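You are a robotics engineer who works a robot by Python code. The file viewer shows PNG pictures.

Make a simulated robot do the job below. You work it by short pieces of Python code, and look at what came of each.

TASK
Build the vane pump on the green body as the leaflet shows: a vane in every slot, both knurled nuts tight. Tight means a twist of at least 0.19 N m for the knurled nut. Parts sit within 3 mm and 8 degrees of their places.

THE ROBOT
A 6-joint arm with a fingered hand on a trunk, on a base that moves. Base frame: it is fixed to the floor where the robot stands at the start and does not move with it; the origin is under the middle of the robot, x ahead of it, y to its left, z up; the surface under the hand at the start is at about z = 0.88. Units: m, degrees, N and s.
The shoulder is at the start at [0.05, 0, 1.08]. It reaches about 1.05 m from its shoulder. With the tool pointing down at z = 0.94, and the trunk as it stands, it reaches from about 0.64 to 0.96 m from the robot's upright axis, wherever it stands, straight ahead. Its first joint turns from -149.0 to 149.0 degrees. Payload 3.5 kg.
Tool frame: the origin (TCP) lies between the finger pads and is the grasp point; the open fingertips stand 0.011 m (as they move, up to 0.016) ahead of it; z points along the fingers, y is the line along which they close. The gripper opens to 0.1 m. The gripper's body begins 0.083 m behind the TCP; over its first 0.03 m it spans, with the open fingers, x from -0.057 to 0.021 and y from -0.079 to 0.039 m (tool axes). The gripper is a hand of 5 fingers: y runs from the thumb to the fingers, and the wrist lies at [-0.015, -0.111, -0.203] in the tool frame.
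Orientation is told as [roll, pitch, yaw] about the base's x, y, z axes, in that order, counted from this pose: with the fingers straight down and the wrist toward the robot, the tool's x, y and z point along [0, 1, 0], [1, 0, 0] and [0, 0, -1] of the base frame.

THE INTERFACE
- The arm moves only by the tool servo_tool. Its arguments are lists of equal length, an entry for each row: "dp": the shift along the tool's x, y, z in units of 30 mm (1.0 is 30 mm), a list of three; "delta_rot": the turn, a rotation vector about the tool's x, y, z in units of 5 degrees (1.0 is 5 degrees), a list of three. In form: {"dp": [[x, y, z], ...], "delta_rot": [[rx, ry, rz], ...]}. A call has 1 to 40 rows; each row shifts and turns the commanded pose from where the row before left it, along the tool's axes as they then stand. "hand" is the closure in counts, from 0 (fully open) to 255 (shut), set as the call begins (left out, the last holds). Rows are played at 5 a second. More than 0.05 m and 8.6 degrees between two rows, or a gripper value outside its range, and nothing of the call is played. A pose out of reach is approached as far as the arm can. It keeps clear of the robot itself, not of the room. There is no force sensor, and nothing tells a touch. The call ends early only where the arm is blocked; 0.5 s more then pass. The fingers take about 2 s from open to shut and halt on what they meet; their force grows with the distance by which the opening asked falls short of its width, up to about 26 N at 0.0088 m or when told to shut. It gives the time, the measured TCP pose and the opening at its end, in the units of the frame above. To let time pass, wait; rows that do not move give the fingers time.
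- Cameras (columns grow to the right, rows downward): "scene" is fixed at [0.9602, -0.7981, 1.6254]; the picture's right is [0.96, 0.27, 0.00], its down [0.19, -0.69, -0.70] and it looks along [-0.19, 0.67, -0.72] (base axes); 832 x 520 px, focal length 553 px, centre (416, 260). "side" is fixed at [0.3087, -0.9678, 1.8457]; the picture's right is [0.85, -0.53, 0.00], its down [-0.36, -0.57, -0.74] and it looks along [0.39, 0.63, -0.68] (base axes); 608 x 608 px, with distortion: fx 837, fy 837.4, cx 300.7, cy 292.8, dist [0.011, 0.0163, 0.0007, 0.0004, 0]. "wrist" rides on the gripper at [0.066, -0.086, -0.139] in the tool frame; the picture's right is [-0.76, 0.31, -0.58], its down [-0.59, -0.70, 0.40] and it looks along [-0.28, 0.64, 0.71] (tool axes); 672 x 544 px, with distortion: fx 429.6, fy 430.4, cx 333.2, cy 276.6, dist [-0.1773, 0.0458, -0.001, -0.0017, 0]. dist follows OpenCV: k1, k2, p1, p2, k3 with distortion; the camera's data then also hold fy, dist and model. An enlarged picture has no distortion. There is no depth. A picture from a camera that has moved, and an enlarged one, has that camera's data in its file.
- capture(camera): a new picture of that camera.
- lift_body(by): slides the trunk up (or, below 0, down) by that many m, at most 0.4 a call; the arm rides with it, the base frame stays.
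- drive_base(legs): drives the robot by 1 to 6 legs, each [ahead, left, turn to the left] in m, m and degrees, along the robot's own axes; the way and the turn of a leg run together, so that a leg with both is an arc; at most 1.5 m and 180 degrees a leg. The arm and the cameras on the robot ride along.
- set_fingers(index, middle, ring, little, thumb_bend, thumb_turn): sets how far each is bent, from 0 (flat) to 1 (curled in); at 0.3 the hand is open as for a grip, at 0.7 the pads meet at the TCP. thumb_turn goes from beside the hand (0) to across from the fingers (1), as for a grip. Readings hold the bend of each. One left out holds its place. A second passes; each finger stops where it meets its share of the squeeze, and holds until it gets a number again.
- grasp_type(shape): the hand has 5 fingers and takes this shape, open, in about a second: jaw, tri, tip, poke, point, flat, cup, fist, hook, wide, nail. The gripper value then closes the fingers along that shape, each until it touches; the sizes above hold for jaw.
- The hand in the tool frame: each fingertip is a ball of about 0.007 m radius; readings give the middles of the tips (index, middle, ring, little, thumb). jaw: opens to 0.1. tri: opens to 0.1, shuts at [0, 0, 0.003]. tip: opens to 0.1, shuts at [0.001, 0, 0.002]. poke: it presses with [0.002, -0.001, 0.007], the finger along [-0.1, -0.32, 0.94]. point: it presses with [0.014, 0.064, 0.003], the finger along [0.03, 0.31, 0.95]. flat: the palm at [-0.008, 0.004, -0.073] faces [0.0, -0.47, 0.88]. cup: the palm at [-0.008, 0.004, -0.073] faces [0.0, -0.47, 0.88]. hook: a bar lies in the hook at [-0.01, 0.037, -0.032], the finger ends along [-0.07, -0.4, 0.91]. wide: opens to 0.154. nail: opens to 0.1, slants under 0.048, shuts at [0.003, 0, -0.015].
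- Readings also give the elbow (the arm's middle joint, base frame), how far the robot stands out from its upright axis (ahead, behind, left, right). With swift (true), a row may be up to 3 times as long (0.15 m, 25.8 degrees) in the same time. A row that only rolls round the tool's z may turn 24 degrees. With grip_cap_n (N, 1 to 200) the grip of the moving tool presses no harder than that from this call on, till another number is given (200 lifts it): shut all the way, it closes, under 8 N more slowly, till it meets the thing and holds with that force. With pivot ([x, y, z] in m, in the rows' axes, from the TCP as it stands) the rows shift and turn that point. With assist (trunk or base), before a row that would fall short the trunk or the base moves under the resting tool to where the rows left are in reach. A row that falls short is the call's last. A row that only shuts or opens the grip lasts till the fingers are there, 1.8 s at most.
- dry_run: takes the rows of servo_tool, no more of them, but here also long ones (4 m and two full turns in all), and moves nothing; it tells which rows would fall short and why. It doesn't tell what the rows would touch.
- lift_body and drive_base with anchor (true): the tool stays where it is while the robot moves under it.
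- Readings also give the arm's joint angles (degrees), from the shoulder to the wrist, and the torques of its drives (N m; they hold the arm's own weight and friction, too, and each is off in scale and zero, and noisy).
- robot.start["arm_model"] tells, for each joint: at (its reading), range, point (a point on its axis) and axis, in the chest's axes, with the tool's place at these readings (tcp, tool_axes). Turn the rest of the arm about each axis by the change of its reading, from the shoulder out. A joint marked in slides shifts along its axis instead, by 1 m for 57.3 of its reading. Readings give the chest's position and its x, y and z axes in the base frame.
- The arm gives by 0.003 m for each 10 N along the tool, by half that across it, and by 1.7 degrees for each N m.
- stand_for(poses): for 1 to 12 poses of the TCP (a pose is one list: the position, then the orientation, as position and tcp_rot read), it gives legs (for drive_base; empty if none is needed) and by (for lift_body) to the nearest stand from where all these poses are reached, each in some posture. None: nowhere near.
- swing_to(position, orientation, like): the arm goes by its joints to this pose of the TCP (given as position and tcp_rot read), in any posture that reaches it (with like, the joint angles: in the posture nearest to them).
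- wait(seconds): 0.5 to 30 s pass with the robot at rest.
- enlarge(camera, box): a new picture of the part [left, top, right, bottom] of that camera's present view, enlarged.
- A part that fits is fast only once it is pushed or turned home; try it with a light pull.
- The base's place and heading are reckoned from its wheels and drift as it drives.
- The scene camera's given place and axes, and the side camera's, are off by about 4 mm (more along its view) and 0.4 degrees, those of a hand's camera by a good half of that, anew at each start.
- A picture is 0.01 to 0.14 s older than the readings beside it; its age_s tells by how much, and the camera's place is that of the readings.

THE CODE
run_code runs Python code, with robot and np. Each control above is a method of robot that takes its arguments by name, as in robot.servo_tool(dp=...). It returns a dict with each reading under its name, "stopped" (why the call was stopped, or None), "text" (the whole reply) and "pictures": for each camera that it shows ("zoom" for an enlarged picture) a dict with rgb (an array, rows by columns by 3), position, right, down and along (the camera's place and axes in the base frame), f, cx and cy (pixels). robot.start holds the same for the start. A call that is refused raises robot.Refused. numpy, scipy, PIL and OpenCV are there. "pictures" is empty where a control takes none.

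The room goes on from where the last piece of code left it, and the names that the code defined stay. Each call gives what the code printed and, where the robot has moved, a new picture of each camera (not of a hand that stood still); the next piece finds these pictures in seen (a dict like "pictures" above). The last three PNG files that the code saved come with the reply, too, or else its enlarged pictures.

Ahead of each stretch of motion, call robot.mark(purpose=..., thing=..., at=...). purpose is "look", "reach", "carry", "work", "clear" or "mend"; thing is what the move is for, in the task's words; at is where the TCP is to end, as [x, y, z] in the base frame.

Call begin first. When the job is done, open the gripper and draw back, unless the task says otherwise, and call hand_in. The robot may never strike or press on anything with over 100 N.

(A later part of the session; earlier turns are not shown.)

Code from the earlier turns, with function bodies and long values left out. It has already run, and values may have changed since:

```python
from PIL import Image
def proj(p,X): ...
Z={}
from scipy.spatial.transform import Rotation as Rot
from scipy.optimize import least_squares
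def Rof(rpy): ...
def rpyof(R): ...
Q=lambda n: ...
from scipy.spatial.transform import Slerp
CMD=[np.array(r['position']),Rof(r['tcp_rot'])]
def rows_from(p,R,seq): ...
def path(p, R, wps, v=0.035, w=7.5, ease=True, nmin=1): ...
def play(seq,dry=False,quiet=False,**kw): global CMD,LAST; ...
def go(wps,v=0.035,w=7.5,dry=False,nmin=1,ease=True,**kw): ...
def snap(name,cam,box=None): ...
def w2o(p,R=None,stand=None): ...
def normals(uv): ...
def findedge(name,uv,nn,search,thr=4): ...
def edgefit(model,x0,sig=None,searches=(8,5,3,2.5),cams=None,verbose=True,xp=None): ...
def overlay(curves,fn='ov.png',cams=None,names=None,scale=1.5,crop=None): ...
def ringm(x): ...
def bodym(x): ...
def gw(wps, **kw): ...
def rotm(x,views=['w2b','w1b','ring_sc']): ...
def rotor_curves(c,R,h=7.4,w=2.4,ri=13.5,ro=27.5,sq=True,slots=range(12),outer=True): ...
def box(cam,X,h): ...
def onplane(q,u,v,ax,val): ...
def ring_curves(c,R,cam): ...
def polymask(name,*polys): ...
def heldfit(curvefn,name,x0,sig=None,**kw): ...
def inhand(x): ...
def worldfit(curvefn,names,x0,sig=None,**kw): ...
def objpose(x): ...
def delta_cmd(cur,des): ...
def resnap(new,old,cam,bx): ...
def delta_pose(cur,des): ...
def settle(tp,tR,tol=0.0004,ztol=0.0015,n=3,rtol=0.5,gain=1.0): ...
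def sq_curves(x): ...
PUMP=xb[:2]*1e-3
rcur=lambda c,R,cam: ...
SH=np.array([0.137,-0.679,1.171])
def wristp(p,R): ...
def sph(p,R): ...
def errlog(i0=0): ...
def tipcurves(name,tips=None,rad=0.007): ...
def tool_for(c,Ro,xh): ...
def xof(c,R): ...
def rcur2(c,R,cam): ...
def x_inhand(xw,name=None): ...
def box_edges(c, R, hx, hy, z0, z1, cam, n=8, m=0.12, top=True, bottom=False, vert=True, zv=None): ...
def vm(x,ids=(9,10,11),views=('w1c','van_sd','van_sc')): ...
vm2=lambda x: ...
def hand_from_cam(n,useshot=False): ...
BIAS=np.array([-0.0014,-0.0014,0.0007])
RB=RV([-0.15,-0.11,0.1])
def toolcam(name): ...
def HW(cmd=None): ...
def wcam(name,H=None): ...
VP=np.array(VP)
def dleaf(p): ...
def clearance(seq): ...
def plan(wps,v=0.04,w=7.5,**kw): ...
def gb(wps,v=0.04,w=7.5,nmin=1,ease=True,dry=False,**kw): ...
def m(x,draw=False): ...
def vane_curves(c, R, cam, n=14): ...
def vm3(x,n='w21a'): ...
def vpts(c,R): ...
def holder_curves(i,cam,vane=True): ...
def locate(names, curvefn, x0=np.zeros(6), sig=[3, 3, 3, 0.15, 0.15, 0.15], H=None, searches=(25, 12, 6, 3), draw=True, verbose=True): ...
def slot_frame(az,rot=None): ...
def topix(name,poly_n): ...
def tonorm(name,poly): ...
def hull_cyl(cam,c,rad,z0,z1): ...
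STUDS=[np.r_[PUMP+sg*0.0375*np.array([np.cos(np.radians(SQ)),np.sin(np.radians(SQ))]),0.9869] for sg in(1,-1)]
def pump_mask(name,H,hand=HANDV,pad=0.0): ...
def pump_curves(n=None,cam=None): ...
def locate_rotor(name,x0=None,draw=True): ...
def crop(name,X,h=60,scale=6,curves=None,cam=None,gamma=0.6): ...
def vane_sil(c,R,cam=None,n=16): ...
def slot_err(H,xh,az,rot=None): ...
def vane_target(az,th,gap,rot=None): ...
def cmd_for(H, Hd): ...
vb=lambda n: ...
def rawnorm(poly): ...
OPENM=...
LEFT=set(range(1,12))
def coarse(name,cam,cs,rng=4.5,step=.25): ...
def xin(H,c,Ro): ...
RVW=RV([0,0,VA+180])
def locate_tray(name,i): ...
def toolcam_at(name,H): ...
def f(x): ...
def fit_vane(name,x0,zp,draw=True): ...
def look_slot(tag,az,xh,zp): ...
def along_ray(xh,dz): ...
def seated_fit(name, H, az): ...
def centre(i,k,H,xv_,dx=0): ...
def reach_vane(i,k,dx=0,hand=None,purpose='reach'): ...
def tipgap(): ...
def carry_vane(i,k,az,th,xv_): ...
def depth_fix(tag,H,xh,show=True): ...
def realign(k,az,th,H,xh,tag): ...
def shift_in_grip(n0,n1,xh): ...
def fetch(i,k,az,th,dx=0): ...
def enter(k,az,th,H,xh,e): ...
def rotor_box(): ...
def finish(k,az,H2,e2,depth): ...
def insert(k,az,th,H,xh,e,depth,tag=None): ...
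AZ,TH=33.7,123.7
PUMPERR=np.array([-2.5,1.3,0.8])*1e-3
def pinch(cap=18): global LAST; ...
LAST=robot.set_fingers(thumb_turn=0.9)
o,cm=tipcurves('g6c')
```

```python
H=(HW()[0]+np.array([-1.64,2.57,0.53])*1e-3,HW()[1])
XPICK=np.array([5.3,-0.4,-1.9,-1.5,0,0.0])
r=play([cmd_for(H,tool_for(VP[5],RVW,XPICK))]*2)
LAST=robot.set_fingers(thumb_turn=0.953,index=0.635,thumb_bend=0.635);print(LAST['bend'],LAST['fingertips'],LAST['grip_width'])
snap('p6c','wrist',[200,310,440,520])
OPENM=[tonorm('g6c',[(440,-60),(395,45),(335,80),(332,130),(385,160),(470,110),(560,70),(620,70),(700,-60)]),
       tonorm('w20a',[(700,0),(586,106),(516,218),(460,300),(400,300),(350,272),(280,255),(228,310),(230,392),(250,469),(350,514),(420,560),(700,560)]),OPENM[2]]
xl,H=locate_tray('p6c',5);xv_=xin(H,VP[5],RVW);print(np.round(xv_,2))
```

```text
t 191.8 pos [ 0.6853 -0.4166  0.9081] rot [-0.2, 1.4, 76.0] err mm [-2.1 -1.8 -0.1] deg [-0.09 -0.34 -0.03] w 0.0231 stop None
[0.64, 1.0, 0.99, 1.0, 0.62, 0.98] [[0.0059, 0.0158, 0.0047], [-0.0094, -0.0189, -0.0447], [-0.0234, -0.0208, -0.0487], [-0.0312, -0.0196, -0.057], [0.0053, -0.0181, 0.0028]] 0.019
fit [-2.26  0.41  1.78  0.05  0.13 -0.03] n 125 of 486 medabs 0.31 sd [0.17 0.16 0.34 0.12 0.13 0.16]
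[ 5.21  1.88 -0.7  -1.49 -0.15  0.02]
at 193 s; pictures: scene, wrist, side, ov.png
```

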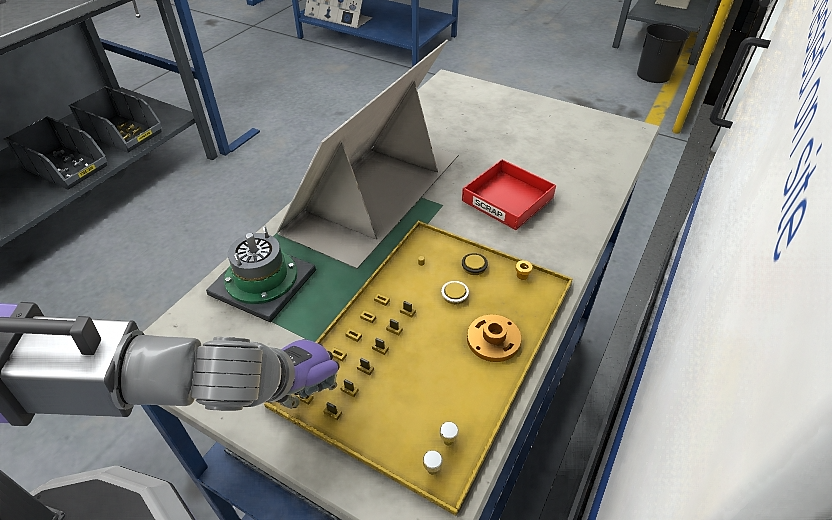

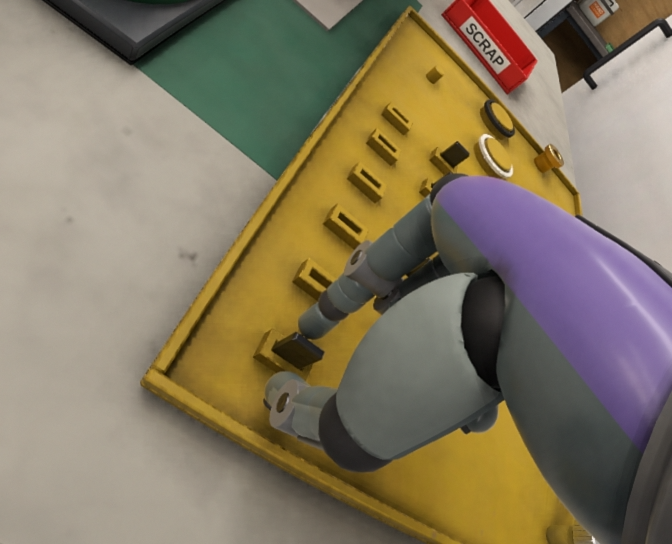

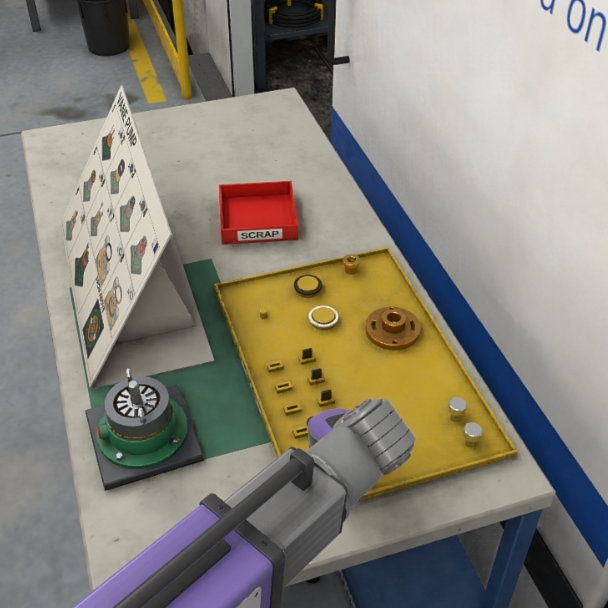

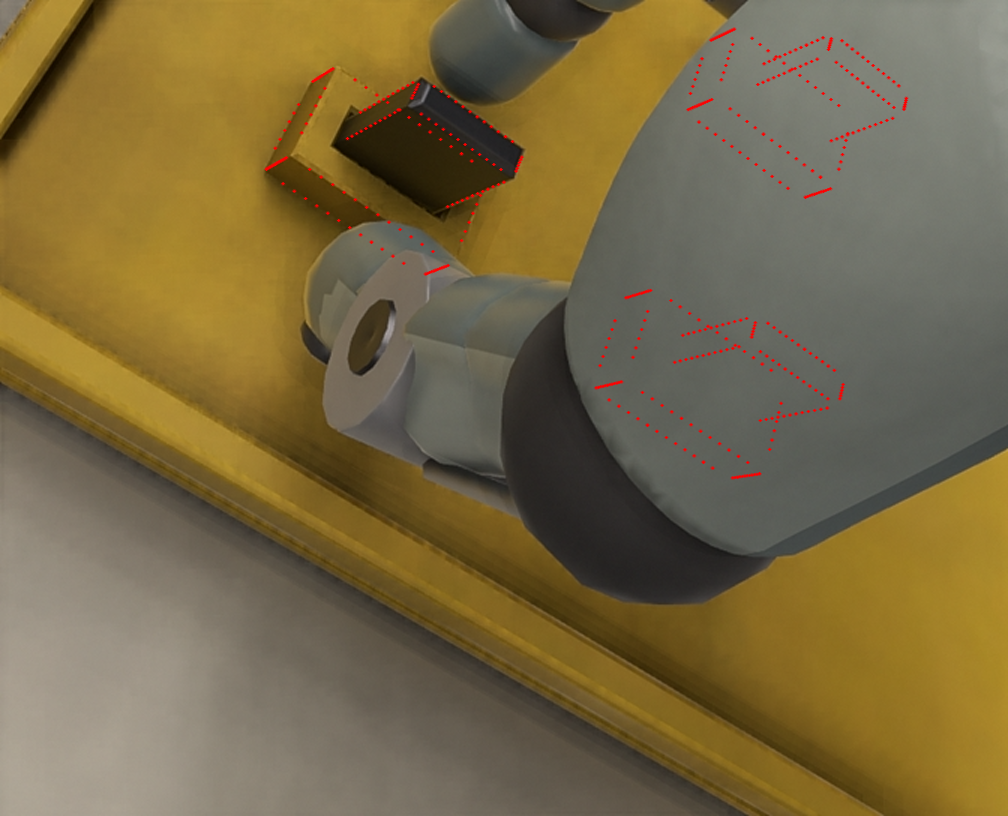

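```python
LAST=robot.set_fingers(index=0.73,thumb_bend=0.73);print(LAST['time_s'],LAST['bend'],LAST['fingertips'],LAST['grip_width'],tipgap())
snap('g6d','wrist',[235,310,348,401])
LAST=robot.wait(seconds=0.6);print(LAST['time_s'],LAST['bend'],LAST['fingertips'],LAST['grip_width'],tipgap())
snap('g6e','wrist',[235,310,348,401]);Image.fromarray(np.hstack([Z['g6d']['rgb'],Z['g6e']['rgb']])).save('g.png')
```

```text
194.1 [0.68, 1.0, 0.99, 1.0, 0.73, 0.99] [[0.0079, 0.01, 0.0031], [-0.0094, -0.0189, -0.0447], [-0.0234, -0.0208, -0.0487], [-0.0312, -0.0196, -0.057], [0.007, -0.0025, 0.0008]] 0.0 -1.5
194.7 [0.68, 1.0, 0.99, 1.0, 0.73, 0.99] [[0.0079, 0.01, 0.0031], [-0.0094, -0.0189, -0.0447], [-0.0234, -0.0208, -0.0487], [-0.0312, -0.0196, -0.057], [0.007, -0.0025, 0.0008]] 0.0 -1.5
at 195 s; pictures: scene, wrist, side, g.png
```

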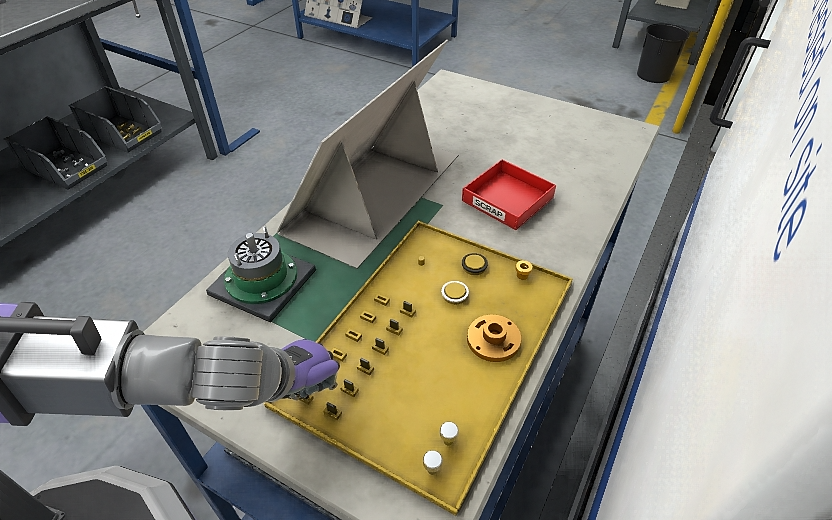

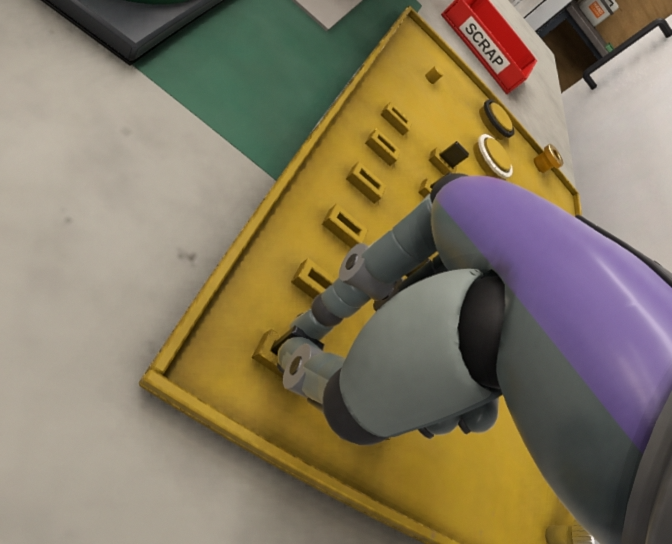

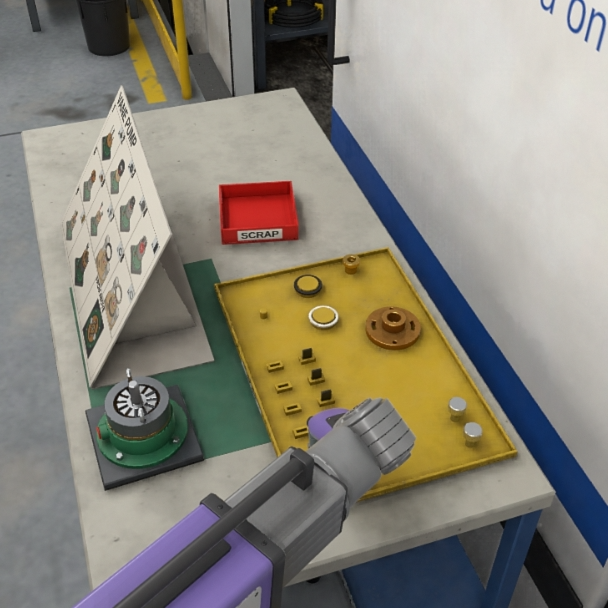

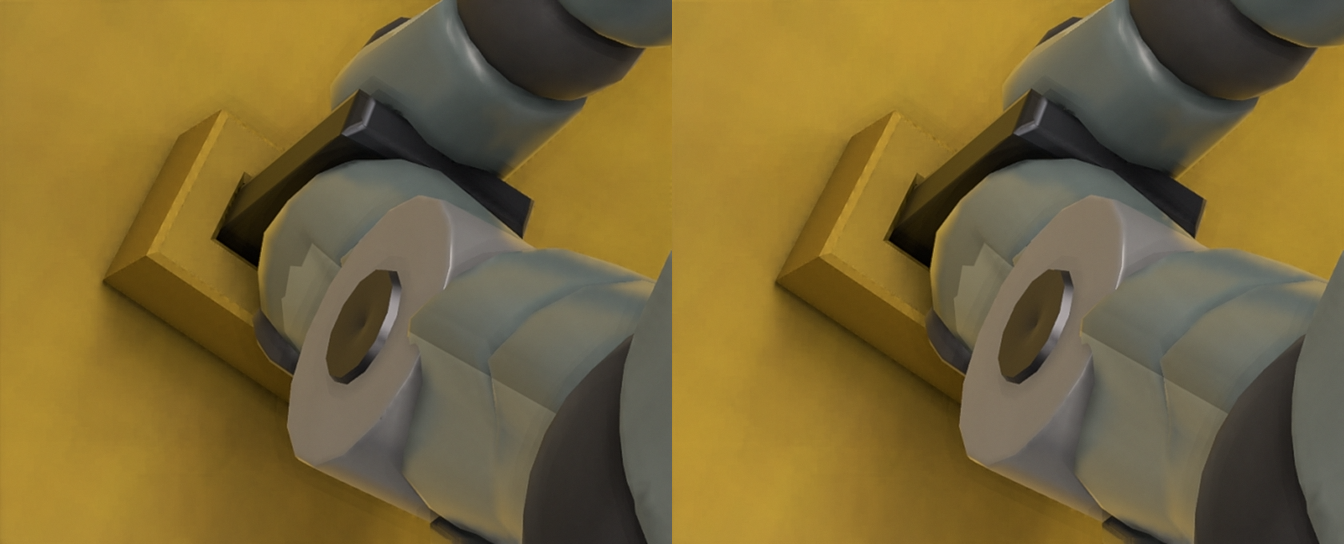

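```python
LAST=robot.set_fingers(index=0.705,thumb_bend=0.705);print(LAST['time_s'],LAST['bend'],LAST['fingertips'],LAST['grip_width'],tipgap())
snap('g6f','wrist',[235,310,348,401])
if tipgap()<2.6:
    robot.mark(purpose='carry',thing='vane 6',at=[0.526,-0.197,0.98])
    r=go([(CMD[0]+[0,0,0.02],CMD[1])],v=0.005);print(r['fingertips'],tipgap())
snap('g6g','wrist',[235,310,348,401]);Image.fromarray(np.hstack([Z['g6f']['rgb'],Z['g6g']['rgb']])).save('g.png')
```

```text
196.0 [0.71, 1.0, 0.99, 1.0, 0.69, 0.97] [[0.0071, 0.0058, 0.0015], [-0.0094, -0.0189, -0.0447], [-0.0233, -0.0223, -0.049], [-0.0323, -0.0184, -0.0562], [0.0077, -0.0104, 0.004]] 0.0013 2.2
t 197.6 pos [ 0.6851 -0.4149  0.9267] rot [-0.2, 1.4, 75.9] err mm [-2.3 -0.1 -1.5] deg [-0.09 -0.34 -0.13] w 0.0011 stop None
[[0.0057, 0.009, 0.0016], [-0.0094, -0.0189, -0.0447], [-0.0233, -0.0223, -0.049], [-0.0323, -0.0184, -0.0562], [0.0069, -0.0061, 0.0011]] 1.1
at 198 s; pictures: scene, wrist, side, g.png
```

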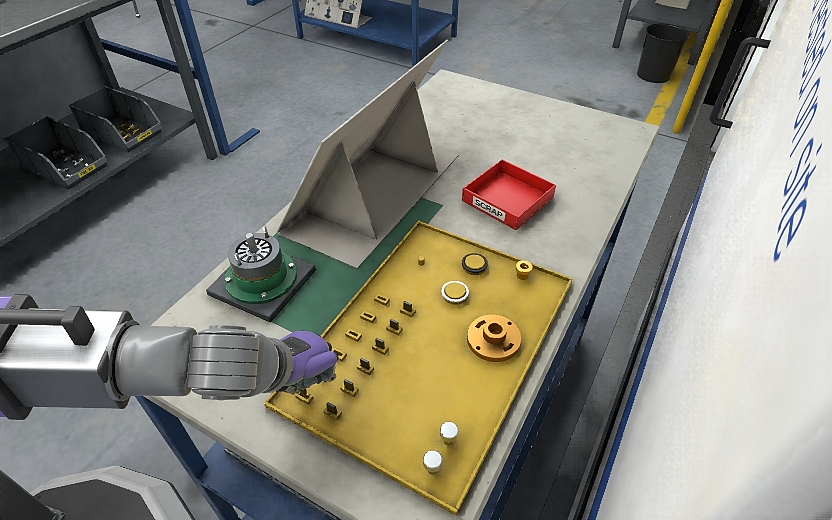

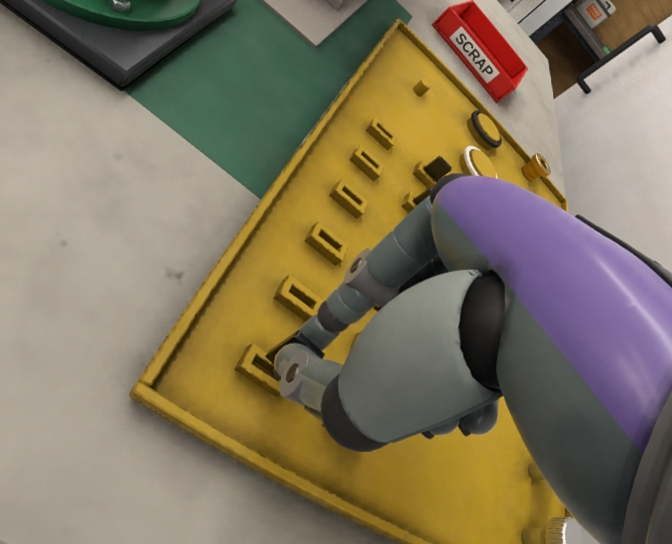

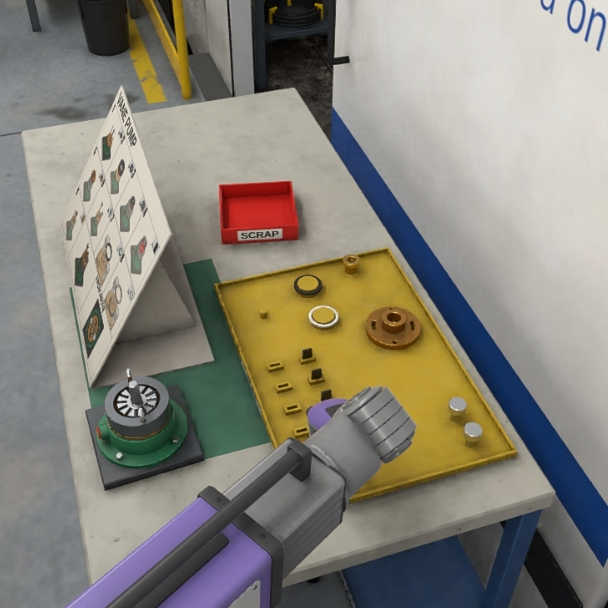

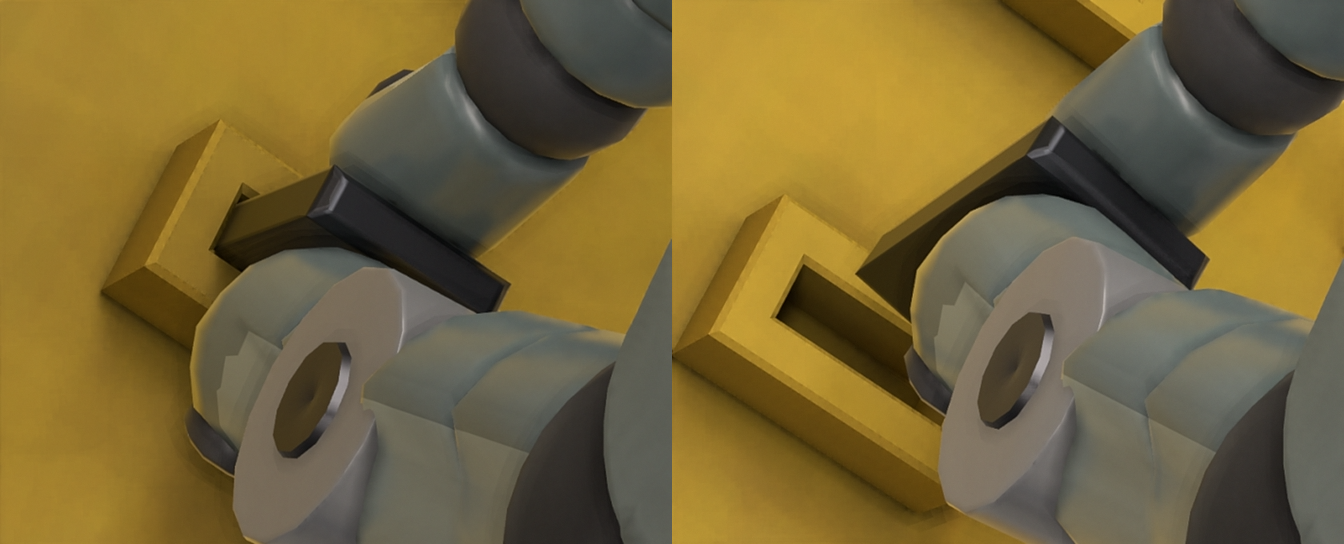

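```python
VB=[235,310,348,401]
HANDV=tonorm('w24b',[(560,-100),(500,25),(435,80),(420,112),(372,150),(360,185),(295,230),(282,266),(315,292),(312,330),(340,358),(345,400),(430,425),(470,450),(490,500),(540,600),(900,700),(900,-100)])
def vpts(c,R): return c+np.array([[7.45,-1.92,-.8],[7.45,1.92,-.8],[7.45,1.92,-24.3],[-7.45,-1.92,-.8]])*1e-3@R.T
q=toolcam('g6g');uv=np.array([(382,117),(357,156),(184,274),(537,259)])
s=least_squares(lambda x:np.r_[(proj(q,vpts(*inhand(x)))-uv).ravel(),(x[2]+1.8)/0.2],[5,1,-1.8,0,0,0]);print(s.x,np.round(s.fun,1))
xh=fit_vane('g6g',s.x,-1.8)
def look_slot(tag,az,xh,zp):
    a,b='a'+tag,'b'+tag;snap(a,'wrist',VB);snap(b,'wrist',rotor_box())
    snap('sc'+tag,'scene',box('scene',np.r_[PUMP,0.972],70));snap('sd'+tag,'side',box('side',np.r_[PUMP,0.972],51))
    xl,H=locate_rotor(b);xh=fit_vane(a,xh,zp);cw,Rw,e=slot_err(H,xh,az)
    vb=lambda n:box_edges(cw,Rw,7.45,1.92,-24.3,-.8,Q(n),bottom=True,n=5)
    top=np.hstack([np.array(Image.open('ovv.png')),np.array(Image.open('ov.png').resize((672,544)))])
    bot=np.hstack([crop(n,cw+[0,0,-0.014],56,6,vb(n)) for n in('sc'+tag,'sd'+tag)])
    Image.fromarray(np.vstack([top,bot])).save('c.png')
    import os;os.remove('ov.png');os.remove('ovv.png')
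    return H,xh,e
p,R=tool_for(*vane_target(AZ,TH,-0.006),xh);print(rpyof(R),'studs',[np.round(R.T@(s_-p)*1e3,1).tolist() for s_ in STUDS],'shaft',np.round(R.T@(np.r_[PUMP,0.998]-p)*1e3,1),clearance([w2o(p,R)]))
```

```text
[ 5.2158  1.6233 -1.7587  4.9704 -0.2999 -8.5435] [-0.6  0.5  0.  -0.6 -0.2 -0.2  0.8  0.2  0.2]
fit [  5.29   1.76  -1.83   5.85  -0.33 -10.06] n 74 of 75 medabs 0.25 sd [0.07 0.11 0.14 0.17 0.12 0.29]
  y at the pinch 1.31
[  0.3281  -5.8538 133.9967] studs [[-3.7, 28.0, -4.5], [57.7, -14.9, -8.5]] shaft [ 27.    7.7 -17.5] (np.float64(0.03298248092229424), (0, 4))
at 198 s; pictures: ovv.png
```

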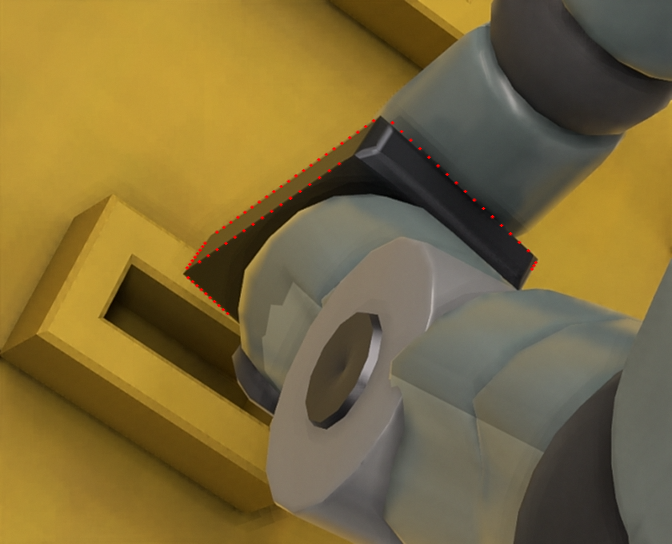

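```python
def carry_to(k,az,th,xh,first=0.008):
    p,R=tool_for(*vane_target(az,th,0.004),xh);p=p-PUMPERR;p0,R0_=HW()
    robot.mark(purpose='carry',thing='vane %d'%k,at=w2o(p).tolist())
    sl=lambda f:Slerp([0,1],Rot.from_matrix([R0_,R]))([f]).as_matrix()[0]
    mid=p0+(p-p0)*0.5;mid[2]=1.025;mid[1]=min(mid[1],-0.25)
    near=p+(mid-p)*0.3;near[2]=1.03
    wps=[(p0*[1,1,0]+[0,0,max(0.921,p0[2]+0.005)],R0_),(p0*[1,1,0]+[-0.002,0,0.95],R0_),(mid,sl(.5)),(near,sl(.9)),(p+[0,0,0.025],R),(p,R)]
    seq=plan(wps,v=0.035)
    if first:
        a=path(CMD[0],CMD[1],[(CMD[0]+[0,0,first],CMD[1])],v=0.004,ease=False);seq=a+[s_ for s_ in seq if s_[0][2]>CMD[0][2]+first+0.004]
    seq=seq+[seq[-1]];cl=clearance(seq);assert cl[0]>0.012,cl
    dp,dr=rows_from(CMD[0],CMD[1],seq);t=robot.dry_run(dp=dp,delta_rot=dr)['text'];assert 'every row is in reach' in t,t
    r=play(seq);print(r['fingertips'][0],r['fingertips'][4])
    H,xh,e=look_slot(str(k),az,xh,xh[2]);print(depth_fix(str(k),H,xh));return H,xh,e
LEFT.discard(5)
H,xh,e=carry_to(6,AZ,TH,xh,first=0)
```

```text
Traceback (most recent call last):
  File "code88", line 17, in <module>
    H,xh,e=carry_to(6,AZ,TH,xh,first=0)
           ~~~~~~~~^^^^^^^^^^^^^^^^^^^^
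  File "code88", line 13, in carry_to
    dp,dr=rows_from(CMD[0],CMD[1],seq);t=robot.dry_run(dp=dp,delta_rot=dr)['text'];assert 'every row is in reach' in t,t
                                                                                          ^^^^^^^^^^^^^^^^^^^^^^^^^^^^
AssertionError: would fall short: row 6, 7, 8, 9 (row 6: the arm would meet the robot's body; short by 0.017 m and 3.0 degrees; no clear posture reaches the last pose from here; it does with the base 0.1 m ahead and 0.0 to the left; it does with the tool turned by [15.0, 0.0, -1.0] degrees about the base axes; with assist the robot looks for a place from which the rows are in reach)
fingertips at the last pose, as now bent (base frame): [[0.523, -0.192, 0.987], [0.556, -0.206, 1.031], [0.568, -0.199, 1.035], [0.573, -0.191, 1.042], [0.532, -0.204, 0.987]]
at 198 s; pictures: scene, wrist, side
```

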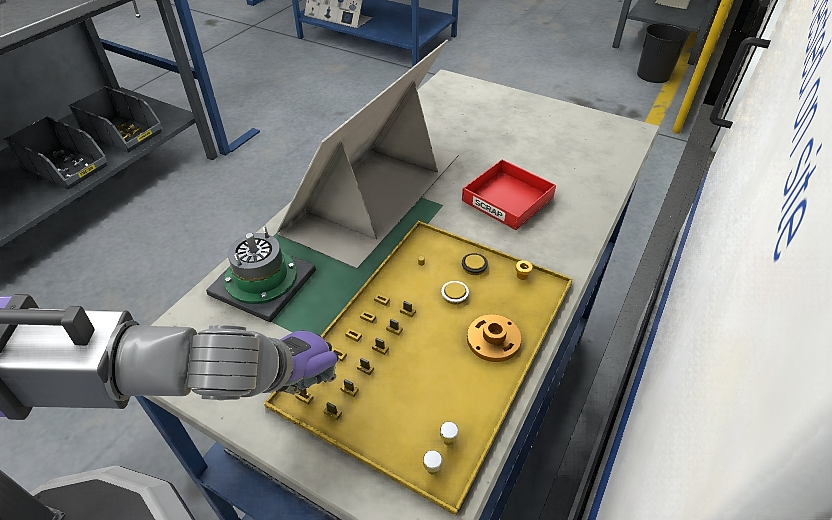

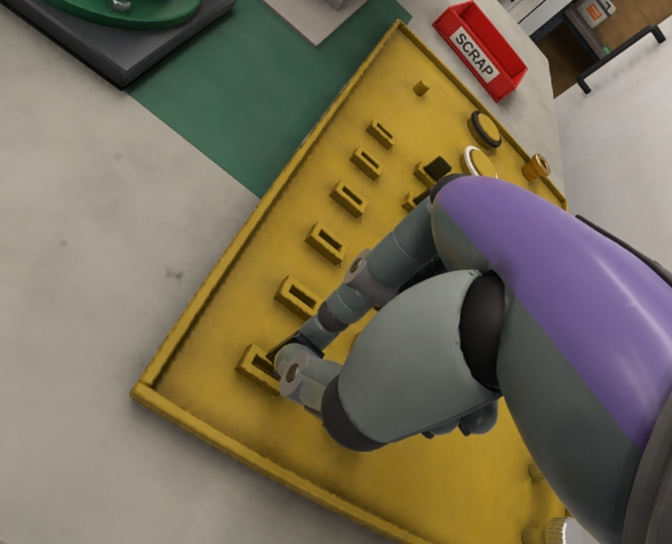

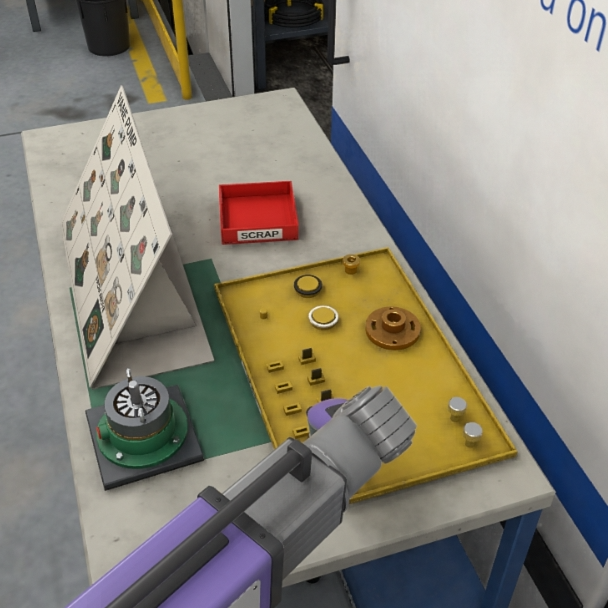

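```python
def dry(wps):
    o=[]
    for a,b in wps:
        p,R=w2o(a,Rof([0,0,b]) if np.isscalar(b) else b);o.append((p-BIAS,RB.T@R))
    dp,dr=rows_from(CMD[0],CMD[1],o);return robot.dry_run(dp=dp,delta_rot=dr)['text'].split('\n')[0][:170]
for nm,x_ in(('now',xh),('nominal',np.array([5.5,0.5,-2.5,0,0,0.]))):
    for az,th in[(33.7,123.7),(33.7,-56.3),(63.7,-26.3),(93.7,3.7),(123.7,33.7),(153.7,63.7),(183.7,93.7),(213.7,123.7),(213.7,-56.3)]:
        p,R=tool_for(*vane_target(az,th,-0.008),x_)
        print(nm,az,th,'leaf %.3f'%clearance([w2o(p,R),w2o(p+[0,0,.05],R)])[0],'studs',[np.round(R.T@(s_-p)*1e3).tolist() for s_ in STUDS],dry([([0.66,-0.30,1.03],70),([0.56,-0.25,1.035],(70+th)/2),(p+[0,0,0.055],R),(p,R)]))
```

```text
now 33.7 123.7 leaf 0.033 studs [[-4.0, 28.0, -6.0], [58.0, -15.0, -10.0]] would fall short: row 3, 4 (row 3: the arm would meet the robot's body; short by 0.029 m and 20.0 degrees; another posture of the arm reaches the last pose; with assist t
now 33.7 -56.3 leaf 0.058 studs [[14.0, -23.0, -12.0], [-47.0, 20.0, -8.0]] every row is in reach
now 63.7 -26.3 leaf 0.072 studs [[21.0, -5.0, -10.0], [-53.0, 2.0, -9.0]] every row is in reach
now 93.7 3.7 leaf 0.057 studs [[18.0, 14.0, -8.0], [-50.0, -17.0, -11.0]] every row is in reach
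now 123.7 33.7 leaf 0.050 studs [[5.0, 29.0, -6.0], [-38.0, -32.0, -13.0]] would fall short: row 3, 4 (row 3: joint 3 at its end (1 is at the shoulder); short by 0.026 m and 3.0 degrees; the last pose is in reach with the trunk moved by -0.15 m;
now 153.7 63.7 leaf 0.055 studs [[-13.0, 36.0, -6.0], [-20.0, -38.0, -13.0]] every row is in reach
now 183.7 93.7 leaf 0.063 studs [[-33.0, 33.0, -6.0], [-1.0, -35.0, -13.0]] every row is in reach
now 213.7 123.7 leaf 0.073 studs [[-47.0, 21.0, -7.0], [14.0, -22.0, -12.0]] would fall short: row 3, 4 (row 3: the arm would meet the robot's body; short by 0.038 m and 21.0 degrees; another posture of the arm reaches the last pose; with assist t
now 213.7 -56.3 leaf 0.086 studs [[58.0, -16.0, -11.0], [-3.0, 27.0, -7.0]] every row is in reach
nominal 33.7 123.7 leaf 0.028 studs [[1.0, 28.0, -10.0], [54.0, -26.0, -10.0]] would fall short: row 3, 4 (row 3: the arm would meet the robot's body; short by 0.017 m and 9.0 degrees; another posture of the arm reaches the last pose; with assist th
nominal 33.7 -56.3 leaf 0.036 studs [[10.0, -27.0, -10.0], [-43.0, 27.0, -10.0]] every row is in reach
nominal 63.7 -26.3 leaf 0.074 studs [[20.0, -10.0, -10.0], [-52.0, 10.0, -10.0]] every row is in reach
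nominal 93.7 3.7 leaf 0.061 studs [[20.0, 10.0, -10.0], [-52.0, -9.0, -10.0]] every row is in reach
nominal 123.7 33.7 leaf 0.051 studs [[10.0, 27.0, -10.0], [-43.0, -26.0, -10.0]] every row is in reach
nominal 153.7 63.7 leaf 0.052 studs [[-7.0, 37.0, -10.0], [-26.0, -35.0, -10.0]] every row is in reach
nominal 183.7 93.7 leaf 0.057 studs [[-26.0, 37.0, -10.0], [-7.0, -35.0, -10.0]] every row is in reach
nominal 213.7 123.7 leaf 0.068 studs [[-43.0, 28.0, -10.0], [10.0, -26.0, -10.0]] would fall short: row 3, 4 (row 3: the arm would meet the robot's body; short by 0.023 m and 9.0 degrees; another posture of the arm reaches the last pose; with assist th
nominal 213.7 -56.3 leaf 0.065 studs [[54.0, -27.0, -10.0], [1.0, 27.0, -10.0]] every row is in reach
at 198 s; pictures: scene, wrist, side
```

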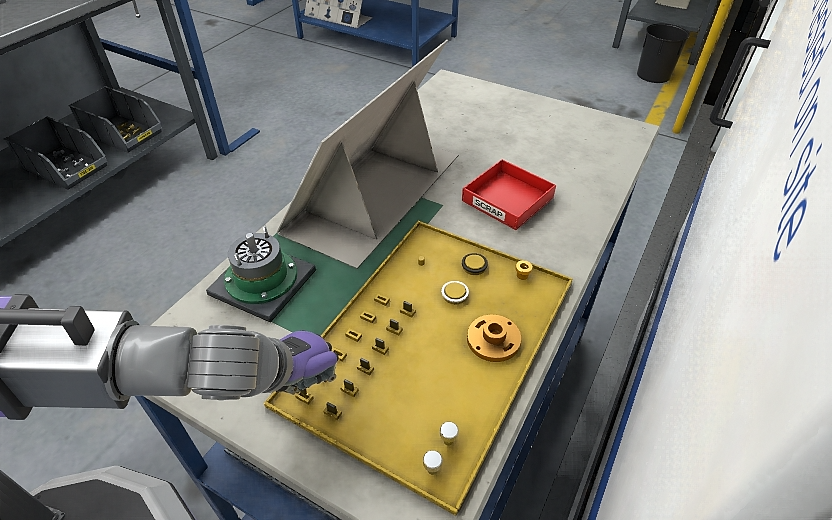

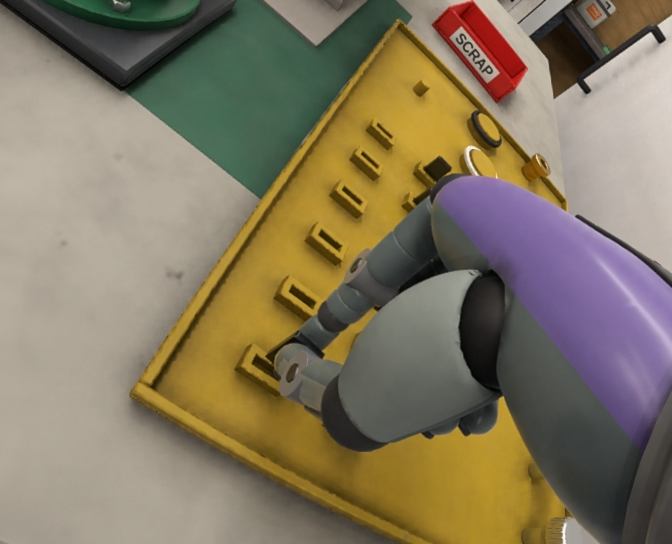

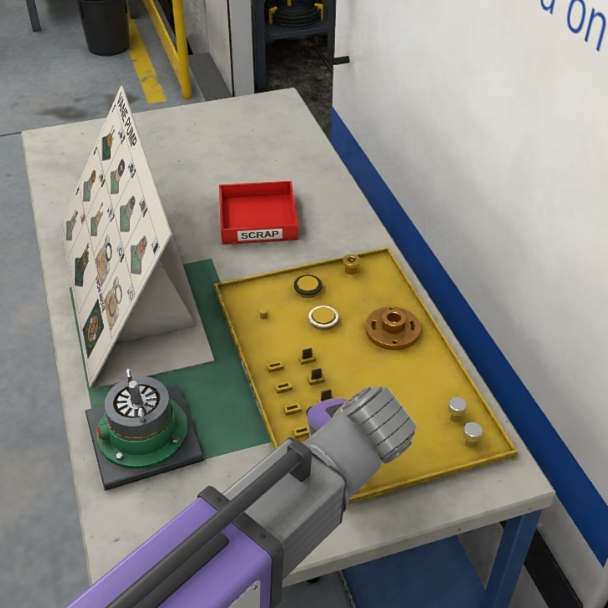

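```python
AZ,TH=213.7,-56.3;PUMPERR=np.array([-0.5,-0.3,0.6])*1e-3
H,xh,e=carry_to(6,AZ,TH,xh,first=0)
```

```text
Traceback (most recent call last):
  File "code90", line 3, in <module>
    H,xh,e=carry_to(6,AZ,TH,xh,first=0)
           ~~~~~~~~^^^^^^^^^^^^^^^^^^^^
  File "code88", line 13, in carry_to
    dp,dr=rows_from(CMD[0],CMD[1],seq);t=robot.dry_run(dp=dp,delta_rot=dr)['text'];assert 'every row is in reach' in t,t
                                                                                          ^^^^^^^^^^^^^^^^^^^^^^^^^^^^
AssertionError: would fall short: row 6, 7, 8, 9, 10, 11, 12, 13, 14, 15, 16, 17, 18, 19 (row 6: joint 3 at its end (1 is at the shoulder); short by 0.007 m and 2.0 degrees; another posture of the arm reaches the last pose; with assist the robot looks for a place from which the rows are in reach)
fingertips at the last pose, as now bent (base frame): [[0.494, -0.227, 0.988], [0.461, -0.213, 1.032], [0.449, -0.22, 1.035], [0.444, -0.228, 1.042], [0.485, -0.215, 0.987]]
at 198 s; pictures: scene, wrist, side
```

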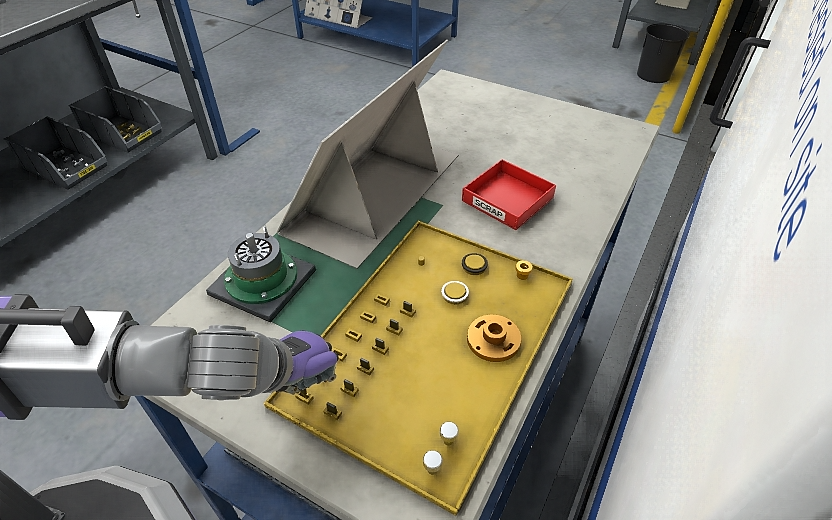

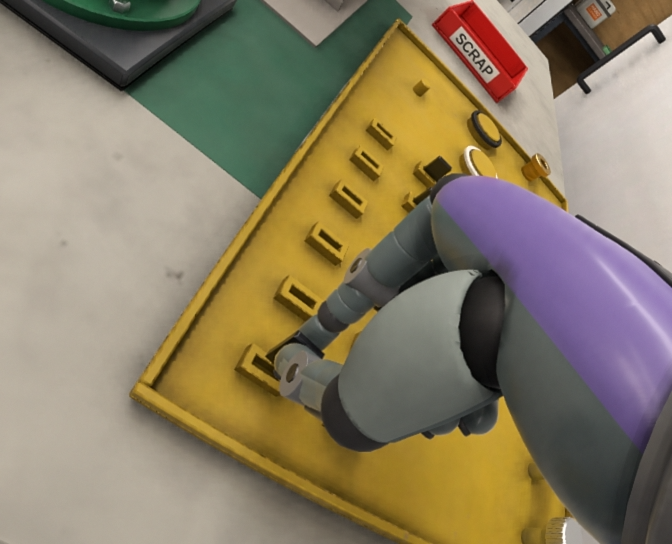

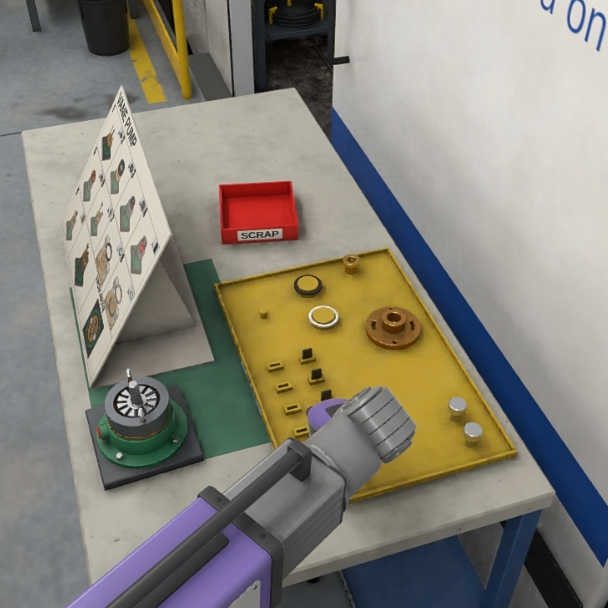

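```python
def minreach(seq): return min(np.linalg.norm(wristp(p,R)-SH) for p,R in seq)
def best_path(head,p0,R0_,p,R,tail,zmid=1.025,v=0.035,near_first=False):
    sl=lambda f:Slerp([0,1],Rot.from_matrix([R0_,R]))([f]).as_matrix()[0];best=None
    lim=min(0.492,minreach([w2o(p,R),w2o(p0,R0_)])-0.002)
    for off in[(0,0),(0.02,0.0),(0.02,0.02),(0.04,0.01),(0.04,0.03),(0.06,0.03),(0.02,-0.02),(0.04,-0.03),(0.07,0.0),(0.0,-0.04)]:
        mid=(p0+p)/2+[*off,0];mid[2]=zmid
        if near_first: near=p0+(mid-p0)*0.3;near[2]=zmid+0.003;wps=head+[(near,sl(.12)),(mid,sl(.5))]+tail
        else: near=p+(mid-p)*0.3;near[2]=zmid+0.005;wps=head+[(mid,sl(.5)),(near,sl(.9))]+tail
        seq=plan(wps,v=v)
        if minreach(seq)>lim and clearance(seq)[0]>0.02: return seq
    raise RuntimeError('no path')
def check(seq):
    dp,dr=rows_from(CMD[0],CMD[1],seq[:40]);t=robot.dry_run(dp=dp,delta_rot=dr)['text'];assert 'every row is in reach' in t,t
def carry_to(k,az,th,xh,first=0.008):
    p,R=tool_for(*vane_target(az,th,0.004),xh);p=p-PUMPERR;p0,R0_=HW()
    robot.mark(purpose='carry',thing='vane %d'%k,at=w2o(p).tolist())
    seq=best_path([(p0*[1,1,0]+[0,0,max(0.921,p0[2]+0.005)],R0_),(p0*[1,1,0]+[0,0,0.95],R0_)],p0,R0_,p,R,[(p+[0,0,0.025],R),(p,R)])
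    if first:
        a=path(CMD[0],CMD[1],[(CMD[0]+[0,0,first],CMD[1])],v=0.004,ease=False);seq=a+[s_ for s_ in seq if s_[0][2]>CMD[0][2]+first+0.004]
    seq=seq+[seq[-1]];check(seq)
    r=play(seq);print(r['fingertips'][0],r['fingertips'][4])
    H,xh,e=look_slot(str(k),az,xh,xh[2]);print(depth_fix(str(k),H,xh));return H,xh,e
H,xh,e=carry_to(6,AZ,TH,xh,first=0)
```

```text
t 201.9 pos [ 0.4828 -0.226   0.9872] rot [0.3, -5.9, -46.2] err mm [-3.5 -2.9 -1.1] deg [-0.2  -0.12  0.08] w 0.001 stop None
[0.0057, 0.009, 0.0016] [0.0088, -0.0058, 0.0008]
fit [-1.89 -1.42 -0.84 -0.1  -0.24 -0.16] n 211 of 264 medabs 0.27 sd [0.05 0.08 0.14 0.09 0.09 0.05]
fit [  5.49   1.63  -1.86   5.93  -0.23 -11.06] n 73 of 75 medabs 0.35 sd [0.07 0.11 0.14 0.18 0.15 0.31]
  y at the pinch 1.17
vane bottom vs slot: radial 1.52 across 0.05 gap 2.59 | yaw -1.16 lean radial 0.22 across -0.13
sc6 crop origin 269 211 scale 6
sd6 crop origin 192 312 scale 6
  depth: scene -0.8 (2220/1300) side 1.8 (805/184) both -0.8
(np.float64(-0.8000000000000003), np.float64(1.607116959113647))
at 202 s; pictures: scene, wrist, side, c.png
```

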